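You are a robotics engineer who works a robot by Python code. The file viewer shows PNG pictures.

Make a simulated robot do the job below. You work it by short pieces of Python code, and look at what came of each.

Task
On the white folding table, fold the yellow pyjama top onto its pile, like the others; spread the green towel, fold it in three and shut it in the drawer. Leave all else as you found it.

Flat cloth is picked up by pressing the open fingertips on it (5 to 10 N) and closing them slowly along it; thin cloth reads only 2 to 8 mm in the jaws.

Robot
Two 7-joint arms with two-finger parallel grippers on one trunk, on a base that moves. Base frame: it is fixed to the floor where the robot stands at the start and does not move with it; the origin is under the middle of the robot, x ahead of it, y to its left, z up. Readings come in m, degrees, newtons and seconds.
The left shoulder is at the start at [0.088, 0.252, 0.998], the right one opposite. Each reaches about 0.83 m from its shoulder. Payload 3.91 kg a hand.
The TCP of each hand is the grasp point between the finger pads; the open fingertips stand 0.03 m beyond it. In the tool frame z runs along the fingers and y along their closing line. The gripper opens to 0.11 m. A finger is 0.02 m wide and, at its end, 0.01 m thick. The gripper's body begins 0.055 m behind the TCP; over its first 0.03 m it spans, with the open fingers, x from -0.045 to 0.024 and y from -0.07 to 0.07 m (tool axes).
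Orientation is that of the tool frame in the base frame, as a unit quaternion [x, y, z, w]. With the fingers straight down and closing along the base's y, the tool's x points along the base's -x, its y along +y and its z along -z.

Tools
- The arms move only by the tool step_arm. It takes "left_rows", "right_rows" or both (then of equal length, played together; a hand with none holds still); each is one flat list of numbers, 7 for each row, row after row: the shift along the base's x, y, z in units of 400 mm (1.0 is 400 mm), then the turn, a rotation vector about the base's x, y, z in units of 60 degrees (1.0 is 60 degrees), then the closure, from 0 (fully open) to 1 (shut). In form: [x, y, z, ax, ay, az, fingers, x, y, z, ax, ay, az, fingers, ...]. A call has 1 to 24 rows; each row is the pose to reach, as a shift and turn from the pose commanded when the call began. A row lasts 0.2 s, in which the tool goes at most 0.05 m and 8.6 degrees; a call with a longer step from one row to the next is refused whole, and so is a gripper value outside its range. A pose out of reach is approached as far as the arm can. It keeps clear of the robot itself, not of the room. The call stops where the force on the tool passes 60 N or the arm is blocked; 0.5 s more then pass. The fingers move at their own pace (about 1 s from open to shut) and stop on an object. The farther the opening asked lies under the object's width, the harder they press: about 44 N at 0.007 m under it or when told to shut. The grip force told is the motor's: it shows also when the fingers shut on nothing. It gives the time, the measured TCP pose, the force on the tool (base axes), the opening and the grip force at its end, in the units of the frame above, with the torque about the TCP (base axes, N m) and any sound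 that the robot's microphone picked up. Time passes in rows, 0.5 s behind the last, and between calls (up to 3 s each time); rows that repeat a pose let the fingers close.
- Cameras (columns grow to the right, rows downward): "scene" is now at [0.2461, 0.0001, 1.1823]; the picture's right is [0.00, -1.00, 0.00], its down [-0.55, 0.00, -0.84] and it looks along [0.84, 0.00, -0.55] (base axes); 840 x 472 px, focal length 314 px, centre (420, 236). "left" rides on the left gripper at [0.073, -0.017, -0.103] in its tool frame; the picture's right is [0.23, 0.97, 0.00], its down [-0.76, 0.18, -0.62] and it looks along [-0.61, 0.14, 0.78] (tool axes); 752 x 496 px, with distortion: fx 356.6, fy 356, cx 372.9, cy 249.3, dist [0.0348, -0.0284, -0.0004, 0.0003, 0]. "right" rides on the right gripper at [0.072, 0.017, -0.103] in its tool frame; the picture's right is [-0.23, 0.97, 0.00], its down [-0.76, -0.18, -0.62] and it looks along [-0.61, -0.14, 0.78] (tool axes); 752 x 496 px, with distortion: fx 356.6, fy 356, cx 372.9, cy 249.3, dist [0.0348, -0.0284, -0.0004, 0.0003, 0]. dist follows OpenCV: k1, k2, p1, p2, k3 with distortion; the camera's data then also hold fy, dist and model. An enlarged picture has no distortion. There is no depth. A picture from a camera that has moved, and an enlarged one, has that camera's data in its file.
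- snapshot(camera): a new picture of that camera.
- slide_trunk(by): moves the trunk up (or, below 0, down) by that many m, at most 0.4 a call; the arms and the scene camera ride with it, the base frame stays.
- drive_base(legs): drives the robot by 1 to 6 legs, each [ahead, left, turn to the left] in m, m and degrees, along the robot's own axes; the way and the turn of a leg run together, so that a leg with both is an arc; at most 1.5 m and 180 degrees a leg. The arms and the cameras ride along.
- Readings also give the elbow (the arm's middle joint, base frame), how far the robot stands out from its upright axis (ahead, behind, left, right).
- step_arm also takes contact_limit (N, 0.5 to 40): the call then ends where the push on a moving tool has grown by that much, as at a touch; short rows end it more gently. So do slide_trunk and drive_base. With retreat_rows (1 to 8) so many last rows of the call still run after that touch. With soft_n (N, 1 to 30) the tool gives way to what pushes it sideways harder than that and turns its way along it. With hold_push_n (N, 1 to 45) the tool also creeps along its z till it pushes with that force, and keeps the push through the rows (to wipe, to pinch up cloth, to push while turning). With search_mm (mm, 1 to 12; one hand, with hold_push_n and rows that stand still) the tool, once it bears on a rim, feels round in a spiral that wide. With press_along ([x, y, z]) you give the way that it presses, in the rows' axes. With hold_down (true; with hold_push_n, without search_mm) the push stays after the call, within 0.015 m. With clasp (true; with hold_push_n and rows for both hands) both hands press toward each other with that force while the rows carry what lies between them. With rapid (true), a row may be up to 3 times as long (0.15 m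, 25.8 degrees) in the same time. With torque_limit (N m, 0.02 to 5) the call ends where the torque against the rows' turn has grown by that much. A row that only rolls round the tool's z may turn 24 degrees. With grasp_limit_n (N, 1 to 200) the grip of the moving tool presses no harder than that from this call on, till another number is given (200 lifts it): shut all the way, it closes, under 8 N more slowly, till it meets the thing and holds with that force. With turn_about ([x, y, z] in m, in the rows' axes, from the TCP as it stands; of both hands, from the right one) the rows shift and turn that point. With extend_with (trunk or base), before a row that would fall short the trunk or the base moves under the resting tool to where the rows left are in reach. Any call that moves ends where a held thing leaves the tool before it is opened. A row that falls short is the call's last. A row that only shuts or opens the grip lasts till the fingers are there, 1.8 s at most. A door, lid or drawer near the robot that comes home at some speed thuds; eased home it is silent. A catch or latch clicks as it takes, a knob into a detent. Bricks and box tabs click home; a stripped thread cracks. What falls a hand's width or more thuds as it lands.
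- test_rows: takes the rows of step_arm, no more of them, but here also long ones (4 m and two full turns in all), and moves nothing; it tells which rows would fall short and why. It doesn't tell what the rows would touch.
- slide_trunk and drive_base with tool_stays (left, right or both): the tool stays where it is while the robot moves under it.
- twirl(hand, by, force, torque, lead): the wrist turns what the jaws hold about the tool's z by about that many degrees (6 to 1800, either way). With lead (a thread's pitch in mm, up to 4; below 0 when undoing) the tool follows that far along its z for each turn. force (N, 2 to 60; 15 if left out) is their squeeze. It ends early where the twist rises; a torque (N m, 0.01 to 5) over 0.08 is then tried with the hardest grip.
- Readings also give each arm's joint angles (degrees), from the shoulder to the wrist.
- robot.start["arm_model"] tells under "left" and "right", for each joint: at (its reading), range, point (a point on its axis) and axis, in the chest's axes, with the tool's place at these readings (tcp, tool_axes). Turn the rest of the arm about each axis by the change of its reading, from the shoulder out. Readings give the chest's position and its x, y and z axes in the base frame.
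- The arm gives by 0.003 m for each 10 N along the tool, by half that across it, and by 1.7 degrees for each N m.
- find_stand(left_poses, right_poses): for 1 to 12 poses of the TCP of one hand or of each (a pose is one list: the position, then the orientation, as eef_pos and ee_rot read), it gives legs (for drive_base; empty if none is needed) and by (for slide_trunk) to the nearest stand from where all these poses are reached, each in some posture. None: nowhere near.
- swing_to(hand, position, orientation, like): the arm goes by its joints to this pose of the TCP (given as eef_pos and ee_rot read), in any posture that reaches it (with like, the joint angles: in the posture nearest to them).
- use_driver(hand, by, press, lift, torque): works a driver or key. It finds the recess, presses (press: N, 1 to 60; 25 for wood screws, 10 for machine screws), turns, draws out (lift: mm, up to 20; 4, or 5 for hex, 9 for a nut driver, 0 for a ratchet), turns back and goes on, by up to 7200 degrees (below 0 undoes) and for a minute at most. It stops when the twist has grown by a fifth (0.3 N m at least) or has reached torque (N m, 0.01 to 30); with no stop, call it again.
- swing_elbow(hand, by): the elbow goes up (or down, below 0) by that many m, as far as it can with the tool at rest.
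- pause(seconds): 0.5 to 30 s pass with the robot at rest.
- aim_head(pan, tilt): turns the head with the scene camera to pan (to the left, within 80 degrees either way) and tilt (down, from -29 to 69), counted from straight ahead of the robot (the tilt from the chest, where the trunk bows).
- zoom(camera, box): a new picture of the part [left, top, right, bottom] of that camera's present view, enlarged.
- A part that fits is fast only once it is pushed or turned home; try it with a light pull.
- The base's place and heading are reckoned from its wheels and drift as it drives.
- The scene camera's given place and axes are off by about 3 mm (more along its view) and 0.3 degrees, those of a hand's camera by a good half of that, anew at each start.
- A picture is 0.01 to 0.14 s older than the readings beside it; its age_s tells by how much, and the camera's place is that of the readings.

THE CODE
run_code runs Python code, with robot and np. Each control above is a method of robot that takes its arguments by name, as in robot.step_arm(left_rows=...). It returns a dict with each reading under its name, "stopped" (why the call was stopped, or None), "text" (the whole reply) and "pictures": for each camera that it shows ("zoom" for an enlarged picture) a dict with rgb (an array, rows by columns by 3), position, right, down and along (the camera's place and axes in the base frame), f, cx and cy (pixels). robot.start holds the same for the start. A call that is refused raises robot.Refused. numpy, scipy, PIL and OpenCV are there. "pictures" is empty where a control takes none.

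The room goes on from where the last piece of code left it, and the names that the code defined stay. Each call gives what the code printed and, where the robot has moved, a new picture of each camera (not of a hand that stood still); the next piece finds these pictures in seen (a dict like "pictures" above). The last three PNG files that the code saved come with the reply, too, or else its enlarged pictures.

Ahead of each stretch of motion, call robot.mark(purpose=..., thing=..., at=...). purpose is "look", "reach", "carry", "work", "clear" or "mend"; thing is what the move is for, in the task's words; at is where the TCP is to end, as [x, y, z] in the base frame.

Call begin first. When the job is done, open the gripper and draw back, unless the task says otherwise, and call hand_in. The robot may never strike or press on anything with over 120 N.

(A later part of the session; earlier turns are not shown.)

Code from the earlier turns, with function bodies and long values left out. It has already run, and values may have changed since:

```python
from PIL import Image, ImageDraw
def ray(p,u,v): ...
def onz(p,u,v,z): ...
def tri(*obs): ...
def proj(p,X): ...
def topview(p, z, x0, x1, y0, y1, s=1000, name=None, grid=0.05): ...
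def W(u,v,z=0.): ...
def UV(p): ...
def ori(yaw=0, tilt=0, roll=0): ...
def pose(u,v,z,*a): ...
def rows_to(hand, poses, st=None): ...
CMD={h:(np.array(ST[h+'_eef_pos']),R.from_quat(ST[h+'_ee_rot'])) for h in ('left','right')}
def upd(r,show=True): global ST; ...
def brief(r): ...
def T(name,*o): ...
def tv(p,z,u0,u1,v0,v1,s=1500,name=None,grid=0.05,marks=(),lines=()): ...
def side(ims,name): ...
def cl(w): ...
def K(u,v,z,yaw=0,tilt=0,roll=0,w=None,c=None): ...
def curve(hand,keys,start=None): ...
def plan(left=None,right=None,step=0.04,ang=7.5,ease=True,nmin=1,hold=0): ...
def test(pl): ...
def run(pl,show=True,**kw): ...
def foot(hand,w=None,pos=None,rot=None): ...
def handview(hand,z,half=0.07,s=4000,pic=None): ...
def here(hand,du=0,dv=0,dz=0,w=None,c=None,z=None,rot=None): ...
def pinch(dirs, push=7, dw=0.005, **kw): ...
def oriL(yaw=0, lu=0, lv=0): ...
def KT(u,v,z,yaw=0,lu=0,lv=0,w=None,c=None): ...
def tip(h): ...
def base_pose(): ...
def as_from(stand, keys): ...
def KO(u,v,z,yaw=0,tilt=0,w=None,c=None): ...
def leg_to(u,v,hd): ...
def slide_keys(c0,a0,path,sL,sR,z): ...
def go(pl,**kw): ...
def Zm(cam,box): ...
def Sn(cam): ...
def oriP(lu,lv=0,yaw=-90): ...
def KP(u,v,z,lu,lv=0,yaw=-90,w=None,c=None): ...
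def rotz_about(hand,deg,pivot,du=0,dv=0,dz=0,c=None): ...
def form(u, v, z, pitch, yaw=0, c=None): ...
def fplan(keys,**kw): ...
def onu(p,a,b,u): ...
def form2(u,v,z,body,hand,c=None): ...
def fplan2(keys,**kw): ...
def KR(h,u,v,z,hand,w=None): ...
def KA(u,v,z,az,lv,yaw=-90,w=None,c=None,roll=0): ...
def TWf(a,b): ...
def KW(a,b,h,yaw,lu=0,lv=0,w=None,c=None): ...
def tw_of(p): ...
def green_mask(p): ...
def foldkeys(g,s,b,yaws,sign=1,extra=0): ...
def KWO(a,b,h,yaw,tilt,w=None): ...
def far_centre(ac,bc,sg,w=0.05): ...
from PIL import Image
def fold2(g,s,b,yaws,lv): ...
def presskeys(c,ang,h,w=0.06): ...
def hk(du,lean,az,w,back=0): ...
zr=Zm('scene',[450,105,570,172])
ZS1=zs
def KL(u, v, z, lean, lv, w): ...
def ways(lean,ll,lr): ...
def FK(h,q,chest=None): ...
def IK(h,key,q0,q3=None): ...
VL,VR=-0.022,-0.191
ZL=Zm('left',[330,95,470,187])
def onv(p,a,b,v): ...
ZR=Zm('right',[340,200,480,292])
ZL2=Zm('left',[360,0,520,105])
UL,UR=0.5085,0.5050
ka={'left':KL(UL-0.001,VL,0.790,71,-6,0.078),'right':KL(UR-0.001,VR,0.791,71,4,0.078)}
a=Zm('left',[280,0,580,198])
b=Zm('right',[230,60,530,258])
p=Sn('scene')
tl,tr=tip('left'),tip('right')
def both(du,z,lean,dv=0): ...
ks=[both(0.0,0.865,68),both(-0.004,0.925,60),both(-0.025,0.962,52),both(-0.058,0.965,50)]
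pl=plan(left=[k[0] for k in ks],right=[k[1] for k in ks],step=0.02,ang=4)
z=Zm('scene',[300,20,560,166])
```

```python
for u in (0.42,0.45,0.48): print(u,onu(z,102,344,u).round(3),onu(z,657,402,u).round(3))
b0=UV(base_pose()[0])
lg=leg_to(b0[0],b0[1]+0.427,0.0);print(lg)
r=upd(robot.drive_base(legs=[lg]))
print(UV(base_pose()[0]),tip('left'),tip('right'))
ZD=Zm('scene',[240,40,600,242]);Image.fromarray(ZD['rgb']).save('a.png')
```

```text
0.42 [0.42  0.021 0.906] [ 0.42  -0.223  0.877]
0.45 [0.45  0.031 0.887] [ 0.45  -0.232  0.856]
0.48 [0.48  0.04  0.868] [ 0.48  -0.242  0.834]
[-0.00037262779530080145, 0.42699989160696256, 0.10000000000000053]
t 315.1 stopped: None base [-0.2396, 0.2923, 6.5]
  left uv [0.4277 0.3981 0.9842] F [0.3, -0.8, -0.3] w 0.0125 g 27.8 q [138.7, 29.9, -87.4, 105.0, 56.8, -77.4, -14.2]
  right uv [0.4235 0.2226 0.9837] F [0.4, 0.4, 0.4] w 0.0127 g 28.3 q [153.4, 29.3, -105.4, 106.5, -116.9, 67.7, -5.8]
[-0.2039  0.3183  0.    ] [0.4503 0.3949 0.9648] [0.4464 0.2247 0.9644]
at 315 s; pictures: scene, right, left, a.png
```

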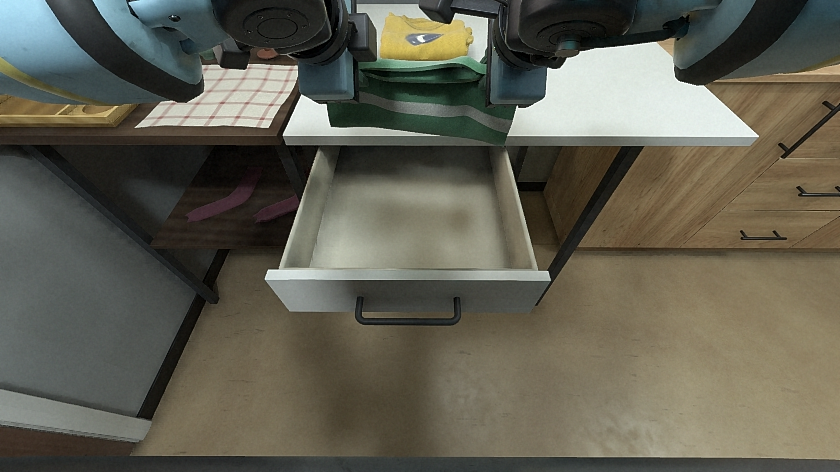

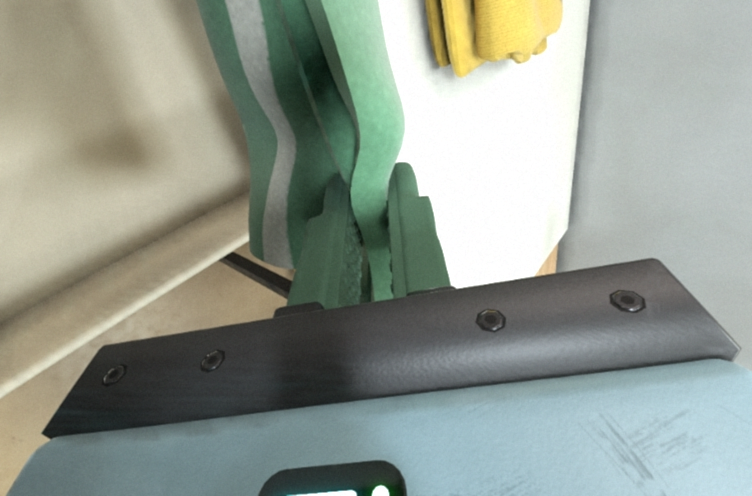

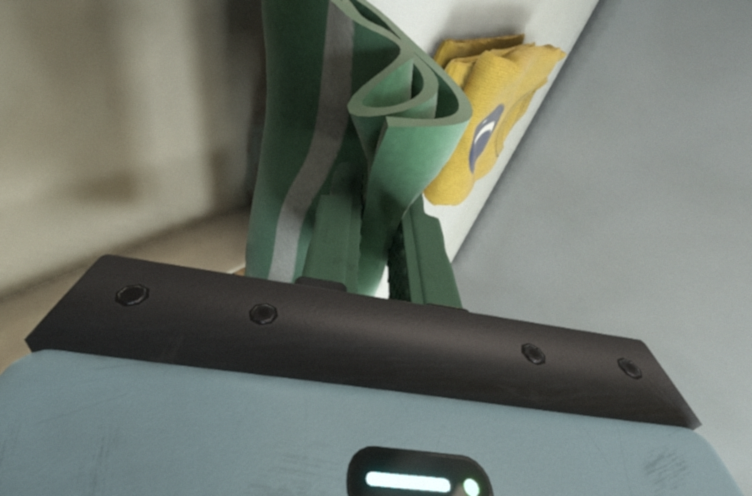

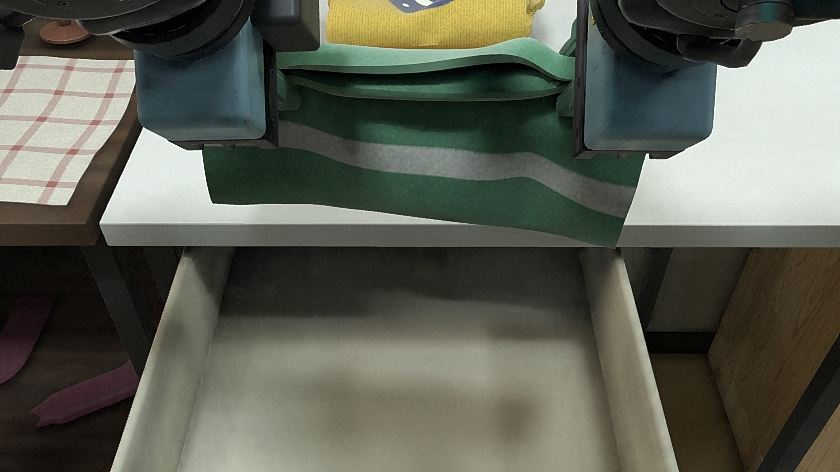

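```python
p=Sn('scene');pr=Sn('right');pl_=Sn('left')
zf=Zm('scene',[250,200,570,380]);Image.fromarray(zf['rgb']).save('b.png')
T('bottom R',(pr,254,255),(ZD,615,246))
for k,(x,y) in {'L wall inner back':(189,249),'R wall inner back':(612,249),'L wall inner':(120,468),'R wall inner':(665,468)}.items(): print(k,UV(onz(ZD,x,y,0.793)).round(3))
for zf_ in (0.708,0.714,0.72):
    print(zf_,[UV(onz(ZD,x,y,zf_)).round(3) for x,y in ((233,250),(178,468),(580,250),(615,468))])
print('table edge',UV(onz(ZD,103,223,0.824)).round(3),UV(onz(ZD,800,225,0.824)).round(3))
print('front',UV(onz(p,265,280,0.798)).round(3),UV(onz(p,551,281,0.798)).round(3),UV(onz(p,408,268,0.793)).round(3))
zr_=Zm('right',[150,0,450,300]);Image.fromarray(zr_['rgb']).save('c.png')
```

```text
bottom R [0.4198 0.1885 0.8768] [0.0047, 0.0047]
L wall inner back [0.528 0.502 0.793]
R wall inner back [0.528 0.16  0.793]
L wall inner [0.306 0.502 0.793]
R wall inner [0.305 0.163 0.793]
0.708 [array([0.643, 0.501, 0.708]), array([0.371, 0.501, 0.708]), array([0.642, 0.155, 0.708]), array([0.37 , 0.166, 0.708])]
0.714 [array([0.635, 0.499, 0.714]), array([0.366, 0.499, 0.714]), array([0.634, 0.158, 0.714]), array([0.365, 0.168, 0.714])]
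0.72 [array([0.627, 0.496, 0.72 ]), array([0.362, 0.496, 0.72 ]), array([0.626, 0.16 , 0.72 ]), array([0.361, 0.17 , 0.72 ])]
table edge [0.519 0.558 0.824] [0.515 0.025 0.824]
front [0.238 0.518 0.798] [0.235 0.145 0.798] [0.259 0.332 0.793]
at 315 s; pictures: b.png, c.png
```

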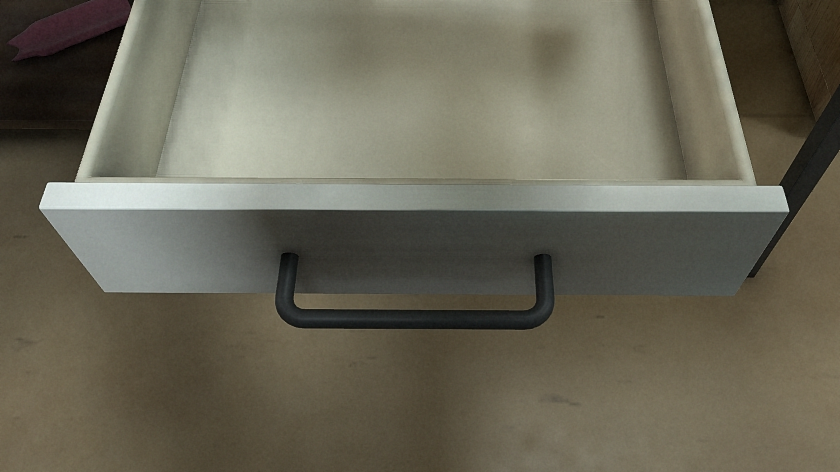

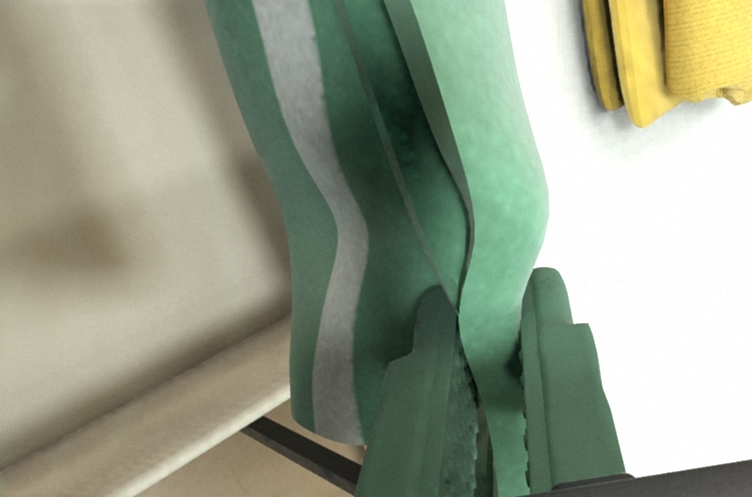

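```python
VC=0.3315;HS=0.0851
def both(u,z,lean,w=None,dv=0,ll=-6,lr=4): return KP(u+0.0018,VC+HS+dv,z,lean,ll,w=w),KP(u-0.0018,VC-HS+dv,z,lean,lr,w=w)
def boxpts(x,y,z,n=5): return np.array([[a,b,c] for a in np.linspace(*x,n) for b in np.linspace(*y,n) for c in np.linspace(*z,n)])
def body(h):
    sg=-1 if h=='left' else 1
    return np.vstack([boxpts((-0.045,0.024),(-0.07,0.07),(-0.085,-0.055)),boxpts((-0.06,0.026),(-0.064,0.064),(-0.135,-0.085)),boxpts((0.055,0.105),(sg*0.017-0.02,sg*0.017+0.02),(-0.14,-0.092)),boxpts((-0.05,0.05),(-0.05,0.05),(-0.25,-0.135))])
OBS={'front':((0.236,0.262),(0.145,0.518),(0.70,0.799)),'Lw':((0.26,0.7),(0.502,0.512),(0.70,0.795)),'Rw':((0.26,0.7),(0.151,0.161),(0.70,0.795)),'top':((0.514,1.2),(-0.3,0.56),(0.803,0.827)),'floor':((0.26,0.7),(0.16,0.5),(0.70,0.712))}
def clear(h,k):
    P=np.array([UV(x) for x in k[0]+k[1].apply(body(h))]);o={}
    for n,b in OBS.items():
        lo=np.array([x[0] for x in b]);hi=np.array([x[1] for x in b])
        o[n]=round(float(np.linalg.norm(np.maximum(0,np.maximum(lo-P,P-hi)),axis=1).min()),3)
    return o
path=[(0.458,0.91,54),(0.477,0.835,58),(0.474,0.803,57),(0.436,0.789,48),(0.408,0.764,38),(0.392,0.729,27)]
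for q in path:
    k=both(*q);print(q,clear('left',k[0]),clear('right',k[1]))
ks=[both(*q) for q in path]
print(test(plan(left=[k[0] for k in ks],right=[k[1] for k in ks],step=0.02,ang=4)))
r=go(plan(left=[k[0] for k in ks[:4]],right=[k[1] for k in ks[:4]],step=0.018,ang=4))
z=Zm('scene',[280,110,540,256]);Image.fromarray(z['rgb']).save('a.png')
```

```text
(0.458, 0.91, 54) {'front': 0.136, 'Lw': 0.119, 'Rw': 0.246, 'top': 0.175, 'floor': 0.19} {'front': 0.134, 'Lw': 0.247, 'Rw': 0.112, 'top': 0.177, 'floor': 0.189}
(0.477, 0.835, 58) {'front': 0.081, 'Lw': 0.058, 'Rw': 0.214, 'top': 0.117, 'floor': 0.107} {'front': 0.08, 'Lw': 0.191, 'Rw': 0.042, 'top': 0.12, 'floor': 0.107}
(0.474, 0.803, 57) {'front': 0.056, 'Lw': 0.038, 'Rw': 0.209, 'top': 0.101, 'floor': 0.077} {'front': 0.054, 'Lw': 0.176, 'Rw': 0.023, 'top': 0.104, 'floor': 0.077}
(0.436, 0.789, 48) {'front': 0.044, 'Lw': 0.042, 'Rw': 0.21, 'top': 0.114, 'floor': 0.08} {'front': 0.042, 'Lw': 0.177, 'Rw': 0.027, 'top': 0.116, 'floor': 0.08}
(0.408, 0.764, 38) {'front': 0.025, 'Lw': 0.035, 'Rw': 0.209, 'top': 0.109, 'floor': 0.074} {'front': 0.022, 'Lw': 0.174, 'Rw': 0.024, 'top': 0.112, 'floor': 0.073}
(0.392, 0.729, 27) {'front': 0.016, 'Lw': 0.018, 'Rw': 0.208, 'top': 0.095, 'floor': 0.058} {'front': 0.013, 'Lw': 0.166, 'Rw': 0.018, 'top': 0.099, 'floor': 0.058}
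(18, 'every row is in reach')
t 318.3 stopped: None base [-0.2395, 0.2921, 6.6]
  left uv [0.4154 0.4192 0.8091] F [0.6, -0.7, -0.5] w 0.0125 g 27.9 q [121.3, 34.0, -96.6, 110.5, 35.3, -69.8, -3.5]
  right uv [0.4115 0.2443 0.8084] F [0.4, 0.4, 0.3] w 0.0127 g 28.3 q [136.2, 24.0, -114.3, 108.0, -139.1, 65.3, 11.3]
  extra {"left joints allow a turn about the tool's z of": [210.0, -250.0], "right joints allow a turn about the tool's z of": [200.0, -210.0]}
at 318 s; pictures: scene, right, left, a.png
```

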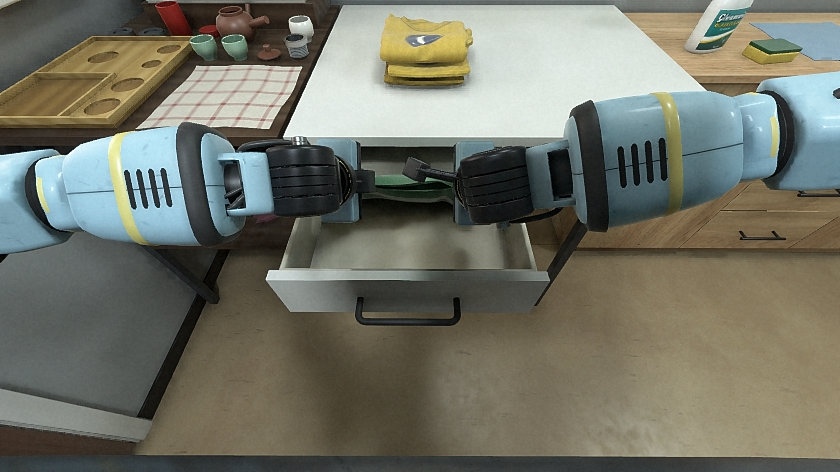

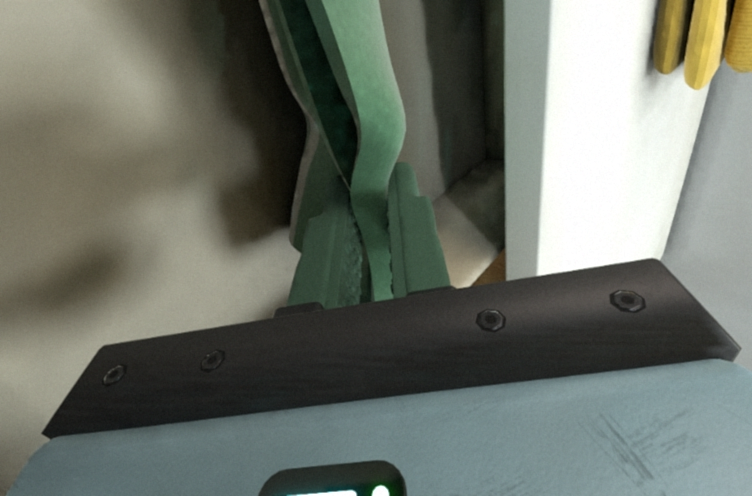

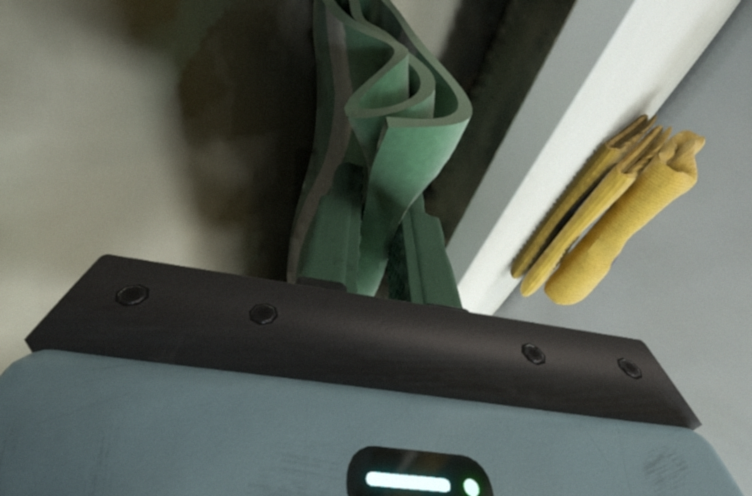

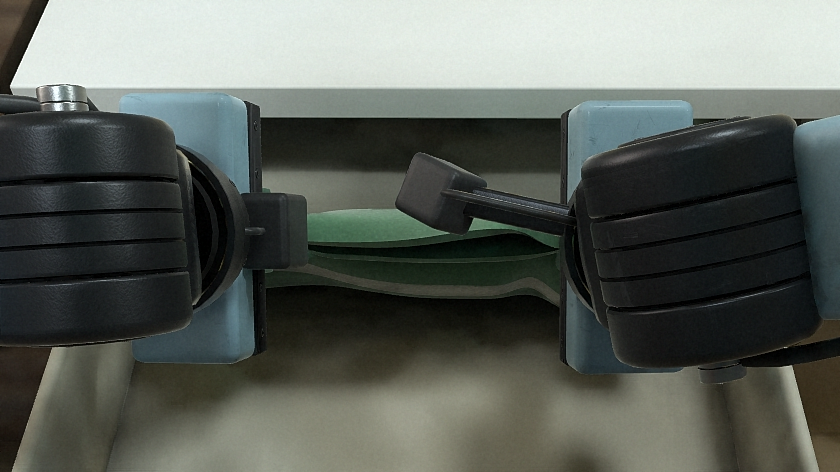

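```python
ks=[both(0.408,0.763,39),both(0.392,0.731,29)]
print(clear('left',ks[-1][0]),clear('right',ks[-1][1]))
r=go(plan(left=[k[0] for k in ks],right=[k[1] for k in ks],step=0.015,ang=4))
z=Zm('scene',[280,130,540,276]);Image.fromarray(z['rgb']).save('a.png')
```

```text
{'front': 0.013, 'Lw': 0.017, 'Rw': 0.208, 'top': 0.099, 'floor': 0.057} {'front': 0.011, 'Lw': 0.166, 'Rw': 0.018, 'top': 0.103, 'floor': 0.056}
t 320.4 stopped: None base [-0.2395, 0.2921, 6.6]
  left uv [0.379  0.4202 0.7572] F [-0.1, -0.8, 0.2] w 0.0125 g 28.0 q [120.2, 33.3, -96.8, 107.4, 54.7, -69.9, -9.5]
  right uv [0.3757 0.2446 0.7581] F [0.1, 0.2, 0.8] w 0.0099 g 44.1 q [134.2, 23.6, -113.8, 104.9, -119.2, 62.0, 1.9]
  extra {"left joints allow a turn about the tool's z of": [190.0, -250.0], "right joints allow a turn about the tool's z of": [220.0, -190.0]}
at 320 s; pictures: scene, right, left, a.png
```

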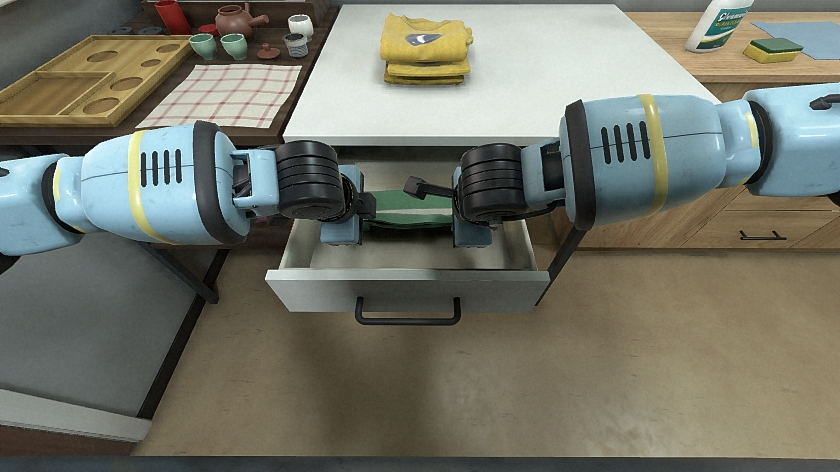

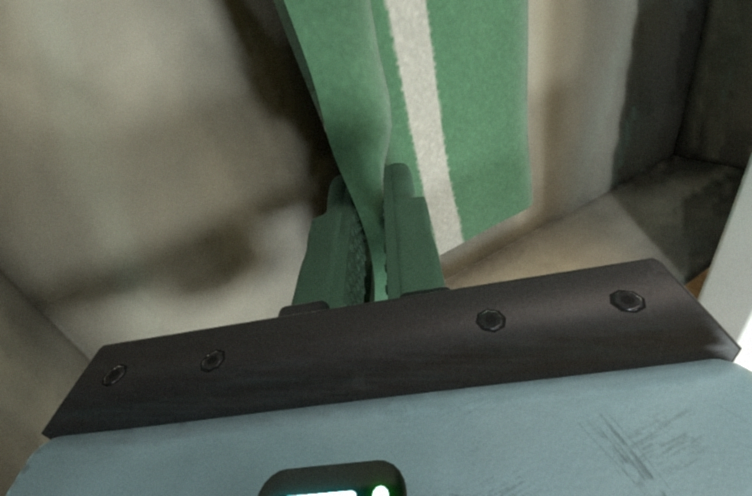

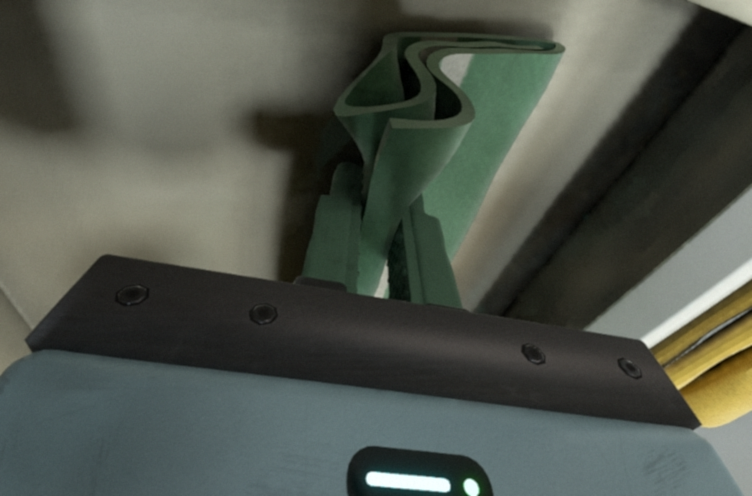

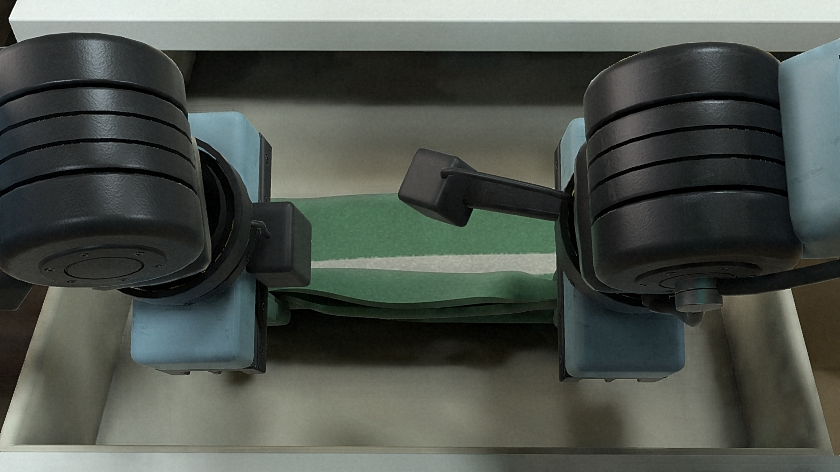

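```python
qs=[(0.392,0.733,29,0.030),(0.380,0.741,21,0.036),(0.360,0.751,12,0.036),(0.350,0.775,10,0.036),(0.345,0.83,16,0.038)]
ks=[both(*q) for q in qs]
for q,k in zip(qs,ks): print(q,min(clear('left',k[0]).values()),min(clear('right',k[1]).values()))
kl=[k[0] for k in ks]+[KP(0.315,0.445,0.865,26,-16,w=0.042)]
kr=[k[1] for k in ks]+[KP(0.34,0.17,0.88,18,16,w=0.05)]
pl=plan(left=kl,right=kr,step=0.02,ang=5)
for h in pl:
    pl[h]=[(p,r_,min(c,cl(0.02))) for p,r_,c in pl[h]]
    pl[h]=[here(h,w=0.02)]+pl[h]
print([round(0.11*(1-c),3) for _,_,c in pl['left']])
robot.mark(purpose='clear',thing='green towel',at=[float(x) for x in kl[-1][0]])
r=go(pl)
z=Zm('scene',[270,130,550,288]);Image.fromarray(z['rgb']).save('a.png')
tv(Sn('scene'),0.725,0.28,0.62,0.12,0.54,2000,'t.png')
```

```text
(0.392, 0.733, 29, 0.03) 0.014 0.011
(0.38, 0.741, 21, 0.036) 0.021 0.018
(0.36, 0.751, 12, 0.036) 0.023 0.02
(0.35, 0.775, 10, 0.036) 0.045 0.044
(0.345, 0.83, 16, 0.038) 0.091 0.09
[0.02, 0.02, 0.031, 0.035, 0.036, 0.036, 0.036, 0.036, 0.037, 0.038, 0.038, 0.039, 0.04, 0.041, 0.042, 0.042]
t 324.3 stopped: None base [-0.2395, 0.2921, 6.6]
  left uv [0.3027 0.453  0.8908] F [0.4, -0.7, 0.0] w 0.0411 g 0.1 q [130.5, 48.5, -84.8, 125.7, 76.2, -74.0, -13.8]
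  right uv [0.3308 0.1614 0.907 ] F [0.3, -0.2, 0.7] w 0.0494 g 0.0 q [144.9, 47.0, -99.2, 113.9, -85.8, 67.4, -25.3]
  extra {"left joints allow a turn about the tool's z of": [160.0, -190.0], "right joints allow a turn about the tool's z of": [200.0, -140.0]}
at 324 s; pictures: scene, right, left, a.png, t.png
```

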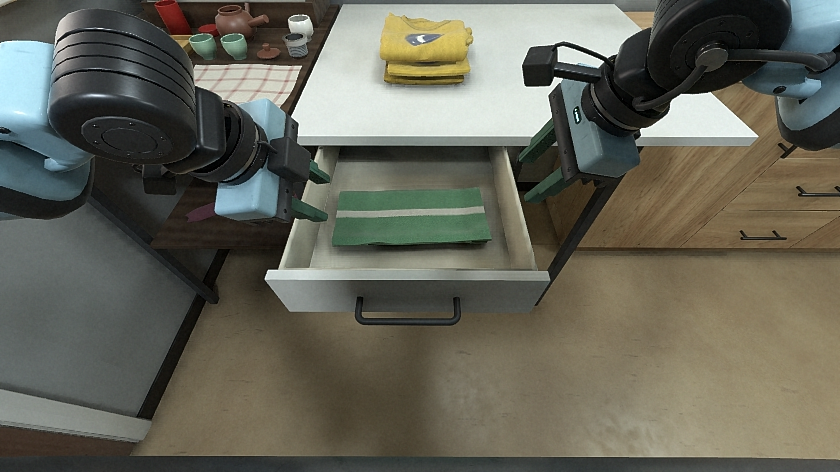

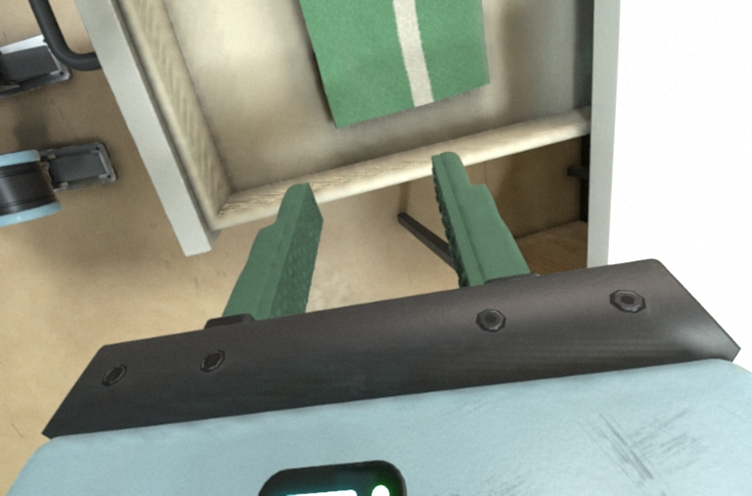

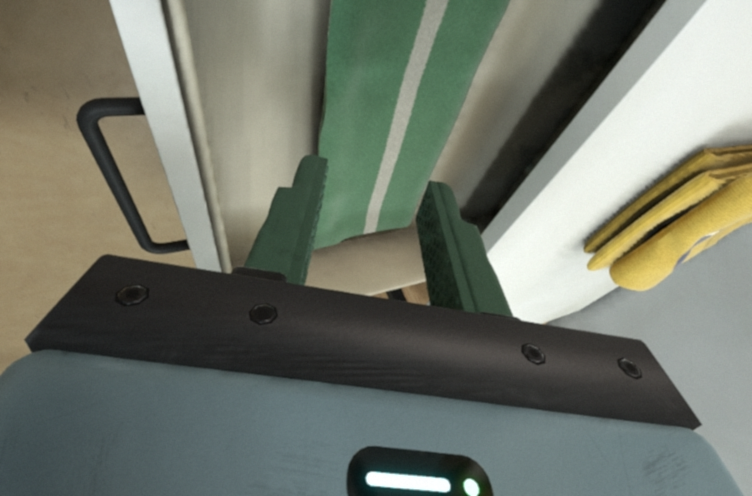

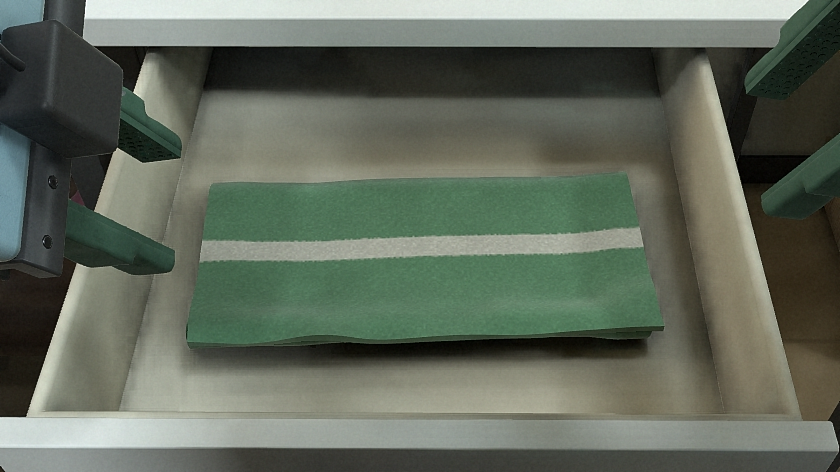

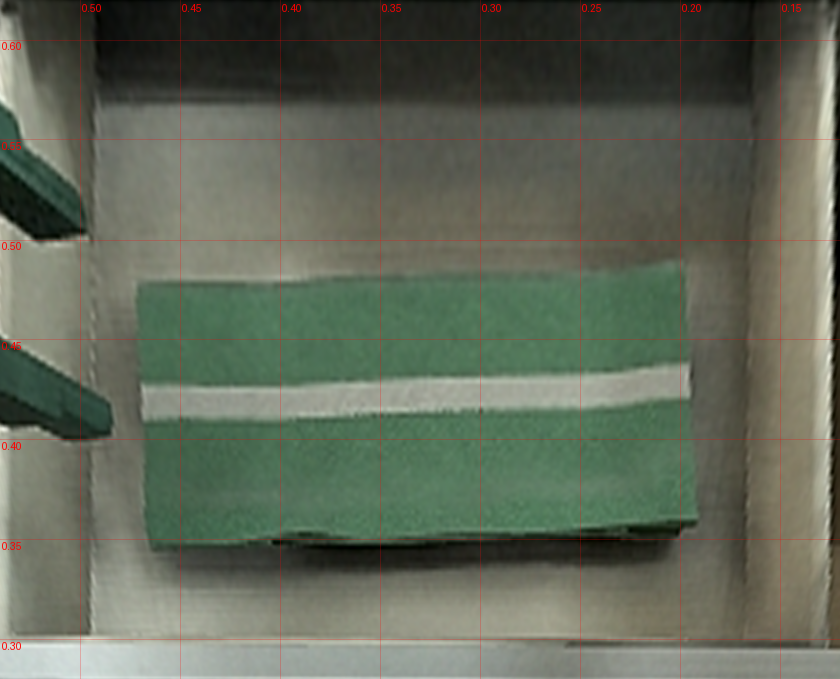

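```python
pl_=Sn('left');pr=Sn('right');zf=Zm('scene',[250,200,570,380])
T('bend L',(pl_,89,112),(zf,289,316));T('bend R',(pl_,152,246),(zf,541,317));T('root L',(pl_,140,106),(zf,289,257));T('root R',(pl_,187,244),(zf,543,258))
HU,HV,HZ=0.203,0.338,0.747
def hway(lean,az):
    return [KP(0.225,0.40,0.86,26,-12,w=0.036),KP(0.188,0.36,0.815,33,az,w=0.034),hk(0,lean-4,az,0.034,0.036),hk(0,lean,az,0.034)]
for lean in (48,52):
    for az in (0,-8):
        print(lean,az,test(plan(left=hway(lean,az)+[hk(0.303,lean,az,0.034)])))
```

```text
bend L [0.2034 0.3997 0.743 ] [0.0021, 0.0021]
bend R [0.2027 0.2668 0.7412] [0.0025, 0.0025]
root L [0.2316 0.4039 0.7486] [0.0053, 0.0053]
root R [0.2312 0.2652 0.7463] [0.0054, 0.0054]
48 0 (16, 'every row is in reach')
48 -8 (16, 'left hand would fall short: row 5, 6 (row 5: joint 4 at its end (1 is at the shoulder); short by 0.011 m and 1.0 degrees; another posture of the arm reaches the last pose; with extend_with the robot looks for a place from which the rows are in reach)')
52 0 (17, 'every row is in reach')
52 -8 (17, 'left hand would fall short: row 6, 7 (row 6: joint 4 at its end (1 is at the shoulder); short by 0.031 m and 6.0 degrees; another posture of the arm reaches the last pose; with extend_with the robot looks for a place from which the rows are in reach)')
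at 324 s; pictures: scene, 537_zoom.png
```

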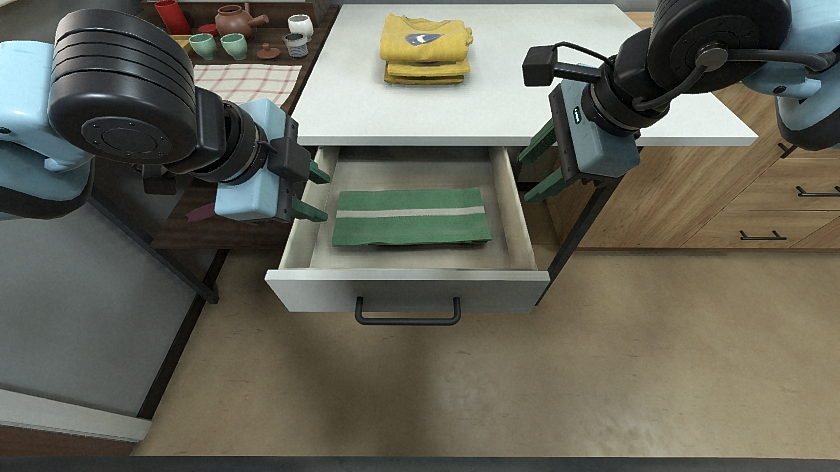

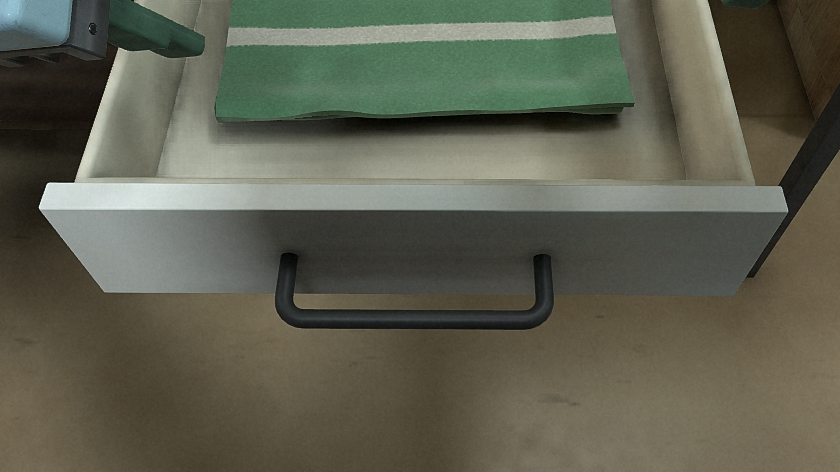

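```python
print(UV(onz(zf,415,319,0.747)))
HU,HV,HZ=0.200,0.333,0.747
kl=[KP(0.222,0.40,0.862,26,-8,w=0.036),KP(0.186,0.355,0.818,33,0,w=0.034),hk(0,46,0,0.034,0.036)]
kr=[KP(0.335,0.13,0.885,18,16,w=0.06),KP(0.33,0.09,0.89,17,14,w=0.075),KP(0.325,0.06,0.895,16,12,w=0.09)]
pl=plan(left=kl,right=kr,step=0.03,ang=6)
robot.mark(purpose='reach',thing='drawer',at=[float(x) for x in hk(0,49,0,0.034)[0]])
r=go(pl)
PL1=Sn('left')
I=Image.fromarray(PL1['rgb']);D=ImageDraw.Draw(I)
for v in (0.275,0.333,0.36):
    x,y=proj(PL1,np.array([W(HU,v,HZ)]))[0];D.ellipse([x-3,y-3,x+3,y+3],fill=(255,0,0))
I.save('b.png')
```

```text
[0.2017 0.332  0.747 ]
t 326.8 stopped: None base [-0.2395, 0.2921, 6.6]
  left uv [0.1643 0.3334 0.7814] F [0.5, 0.2, 0.2] w 0.0338 g 0.0 q [135.9, -0.3, -114.8, 138.0, 48.7, -102.4, 52.1]
  right uv [0.3177 0.0542 0.9239] F [0.3, -0.3, 0.7] w 0.0905 g 0.2 q [149.0, 60.9, -99.6, 114.5, -80.7, 76.0, -37.8]
  extra {"left joints allow a turn about the tool's z of": [70.0, -130.0], "right joints allow a turn about the tool's z of": [210.0, -130.0]}
at 327 s; pictures: scene, right, left, b.png
```

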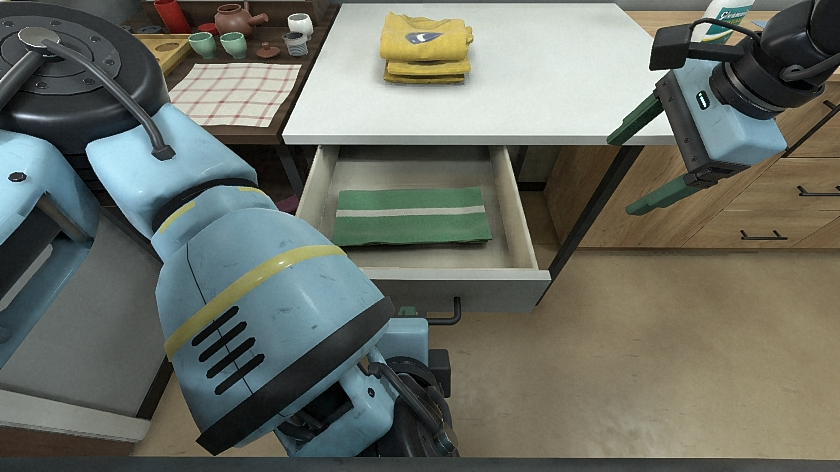

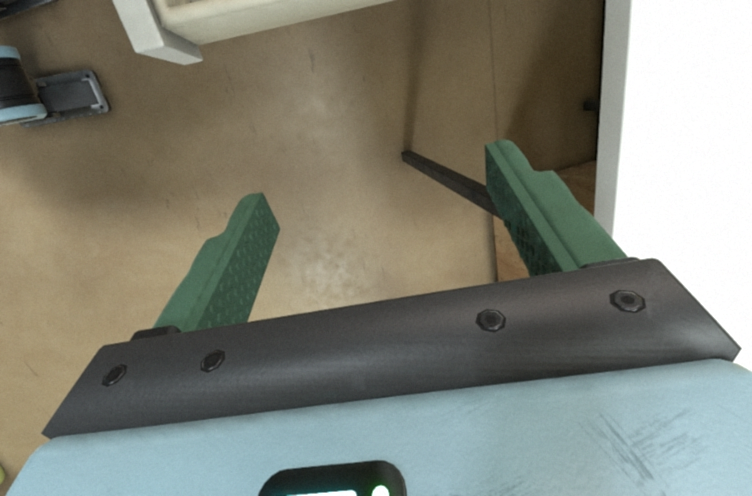

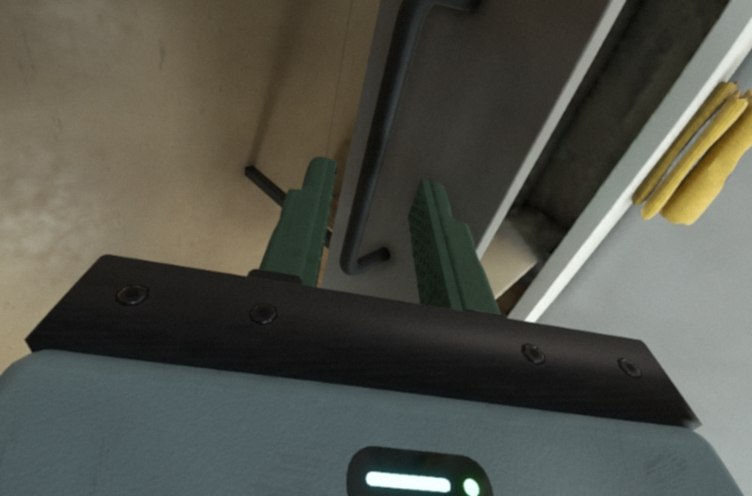

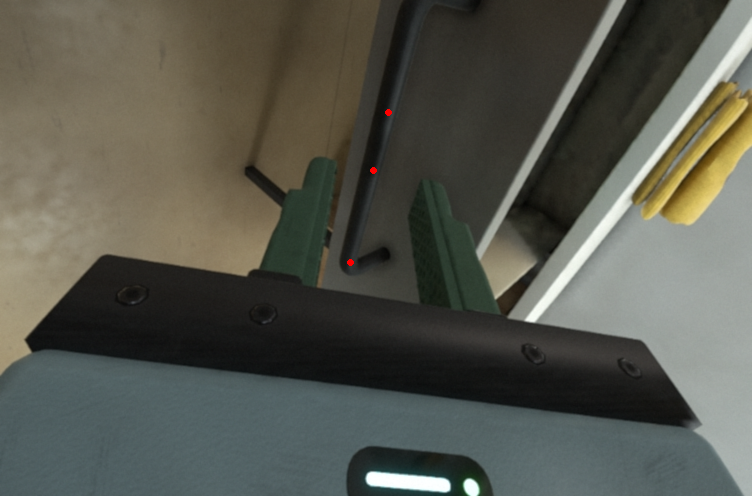

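```python
HU=0.2005;HZ=0.7465
pl=plan(left=[hk(0,49,0,0.034,0.001)],step=0.015)
pl['left']+=[hk(0,49,0,0.018,0.001),hk(0,49,0,0.0,0.001),hk(0,49,0,0.0,0.001)]
r=go(pl)
U0=UV(CMD['left'][0])[0]
if r and 0.006<r['left_gripper_width']<0.013:
    k=here('left',0.278,-0.002)
    robot.mark(purpose='work',thing='drawer',at=[float(x) for x in here('left',0.301,-0.002)[0]])
    r=go(plan(left=[k],step=0.02),soft_n=6)
    if r and not r['stopped']:
        k=here('left',0.032,0)
        r=go(plan(left=[k],step=0.004,ease=False),contact_limit=7)
        print('travel',UV(CMD['left'][0])[0]-U0);print(r['text'][-600:])
```

```text
t 329.1 stopped: None base [-0.2395, 0.2921, 6.6]
  left uv [0.1887 0.3331 0.756 ] F [-0.5, -0.8, 0.1] w 0.0096 g 44.1 q [134.1, -0.1, -120.5, 134.0, 41.7, -99.9, 51.2]
  right uv [0.3175 0.0539 0.9231] F [0.3, -0.3, 0.7] w 0.0905 g 0.0 q [149.0, 61.0, -99.6, 114.5, -80.7, 75.9, -37.8]
  extra {'left_mean force': [-0.21, -0.49, 0.0], 'right_mean force': [0.22, -0.28, 0.65], "left joints allow a turn about the tool's z of": [50.0, -140.0]}
t 332.8 stopped: None base [-0.2395, 0.2921, 6.6]
  left uv [0.4645 0.3306 0.7575] F [-5.9, 0.0, 2.4] w 0.0096 g 44.1 q [132.1, 8.0, -118.7, 85.9, 44.1, -61.1, 11.8]
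  right uv [0.3167 0.0542 0.9237] F [0.0, -0.3, 0.8] w 0.0905 g 0.1 q [149.0, 60.9, -99.6, 114.5, -80.8, 75.9, -37.8]
  extra {"left joints allow a turn about the tool's z of": [200.0, -230.0]}
t 335.0 stopped: stopped in row 8 (left hand): the force on the tool changed by as much as was asked; the commanded pose now lies on the row's line, as far along as the tool got base [-0.2395, 0.2921, 6.6]
  left uv [0.4904 0.3302 0.7574] F [-1.9, 0.2, 2.4] w 0.0096 g 44.7 q [131.0, 6.3, -119.0, 78.9, 46.1, -57.2, 8.0]
  right uv [0.3169 0.0542 0.9235] F [0.0, 0.0, 0.6] w 0.0905 g 0.1 q [148.7, 61.0, -99.8, 114.5, -81.0, 75.7, -37.8]
  extra {"left joints allow a turn about the tool's z of": [200.0, -230.0], 'heard': 'thud', 'stopped in row 8 (left hand)': "the force on the tool changed by as much as was asked; the commanded pose now lies on the row's line, as far along as the tool got"}
travel 0.30163200967861037
 61.0, -99.8, 114.5, -81.0, 75.7, -37.8]
right_elbow: [0.0839, -0.204, 1.068]
left joints allow a turn about the tool's z of: [200.0, -230.0]
trunk travel left (down, up): [-0.258, 0.256]
robot x, y, heading: [-0.2395, 0.2921, 6.6]
stands out: [0.72, 0.32, 0.34, 0.6]
chest position: [-0.1664, 0.2992, 1.0116]
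chest axes: [[0.8066, 0.0927, -0.5837], [-0.1141, 0.9935, 0.0], [0.5799, 0.0666, 0.8119]]
head pan, tilt: [0.0, 52.1]
heard: thud
stopped in row 8 (left hand): the force on the tool changed by as much as was asked; the commanded pose now lies on the row's line, as far along as the tool got
at 335 s; pictures: scene, left
```

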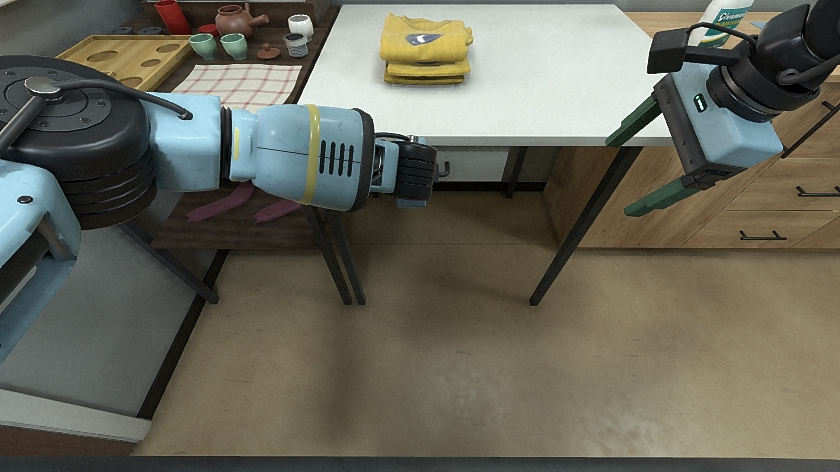

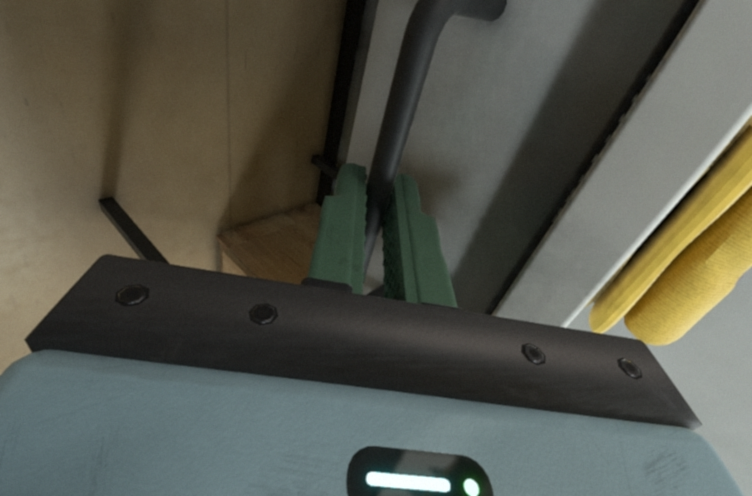

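```python
p0,r0=CMD['left'];d=r0.apply([0,0,1])
kl=[(p0-d*0.003,r0,cl(0.028)),(p0-d*0.045,r0,cl(0.034)),KP(0.40,0.42,0.83,38,-6,w=0.07),KP(0.335,0.56,0.895,18,-12,w=0.11)]
pl=plan(left=kl,step=0.035)
pl['left']=[(p,r_,min(c,cl(0.024))) for p,r_,c in pl['left']]
pl['left']=[here('left',w=0.022)]+pl['left']
n=len(pl['left']);pl['right']=[here('right',w=0.11)]*n
robot.mark(purpose='clear',thing='drawer',at=[float(x) for x in kl[-1][0]])
r=go(pl)
za=Zm('scene',[280,110,560,268]);Image.fromarray(za['rgb']).save('a.png')
zb=Zm('scene',[340,0,520,101]);Image.fromarray(zb['rgb']).save('b.png')
```

```text
t 338.6 stopped: None base [-0.2395, 0.2921, 6.6]
  left uv [0.3259 0.5669 0.9219] F [-0.1, -0.6, -0.2] w 0.1097 g 0.0 q [151.0, 59.5, -103.1, 115.1, 97.4, -72.0, -36.4]
  right uv [0.3172 0.0539 0.9235] F [0.2, -0.2, 0.8] w 0.11 g 0.1 q [148.8, 61.0, -99.7, 114.6, -80.9, 75.8, -37.8]
  extra {"left joints allow a turn about the tool's z of": [130.0, -210.0], "right joints allow a turn about the tool's z of": [210.0, -130.0]}
at 339 s; pictures: scene, right, left, a.png, b.png
```

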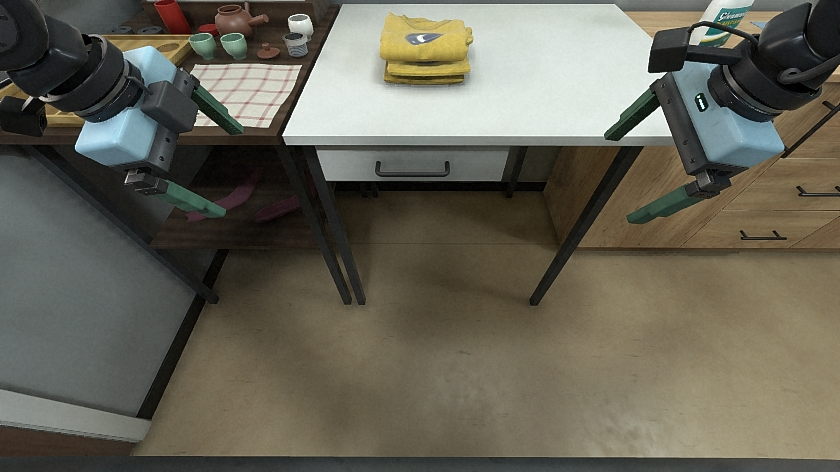

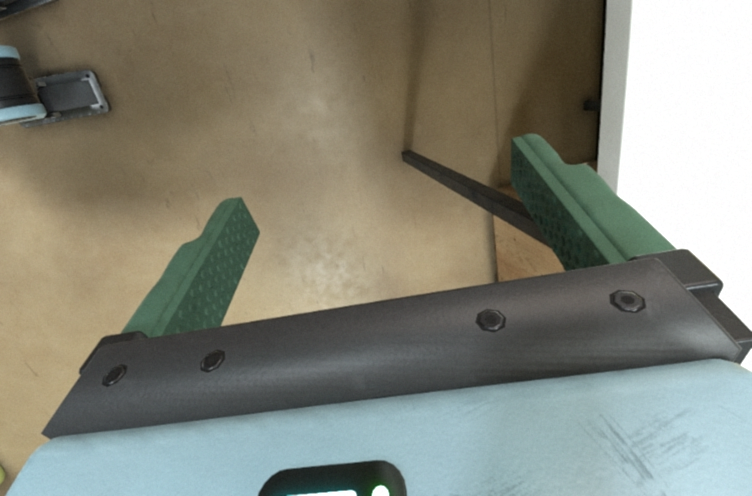

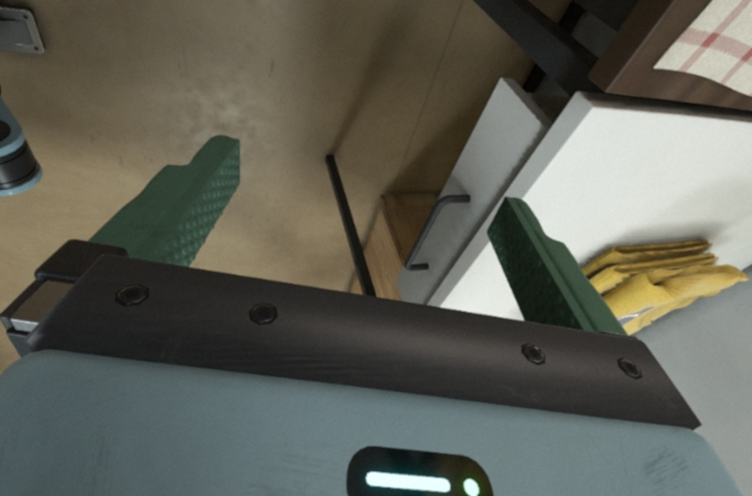

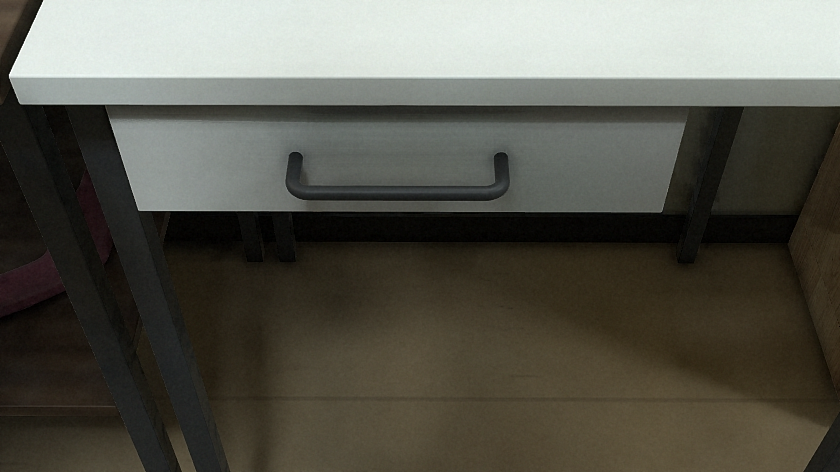

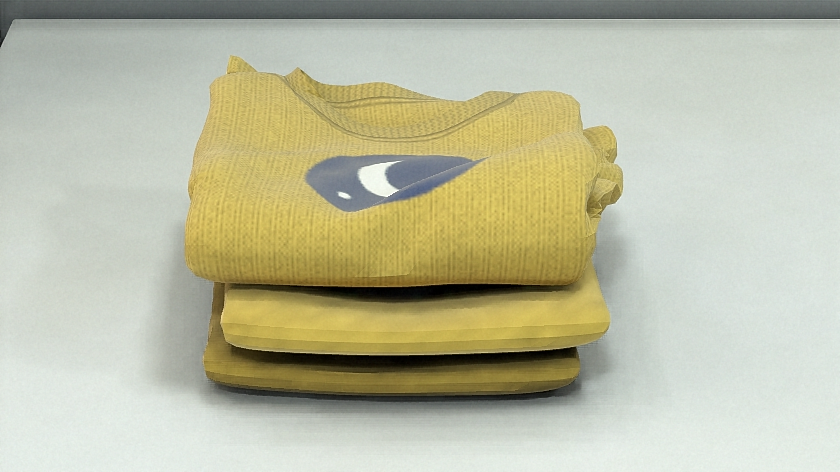

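```python
e=UV(onz(za,400,78,0.824));h_=UV(onz(za,398,192,0.747));f=UV(onz(za,400,212,0.701))
print('now: edge',e,'bar',h_,'front bottom',f,'| bar-edge',h_[0]-e[0],'front-edge',f[0]-e[0])
e0=UV(onz(zs0:=ZS1,400,50,0.824))
zb0=robot.start['pictures']['scene']
print('start: bar-edge',UV(onz(zb0,126,421.5,0.747))[0]-UV(onz(zb0,126,374,0.824))[0], 'front-edge',UV(onz(zb0,573/2,798/2,0.701))[0]-UV(onz(zb0,126,374,0.824))[0])
```

```text
now: edge [0.5154 0.3269 0.824 ] bar [0.5023 0.3294 0.747 ] front bottom [0.534  0.3292 0.701 ] | bar-edge -0.013139672544735248 front-edge 0.018544657673580378
start: bar-edge -0.01582466545233341 front-edge 0.018983143463734087
at 339 s; pictures: none, as the robot has not moved
```

Request:
hand_in()

```text
Handed in.
```

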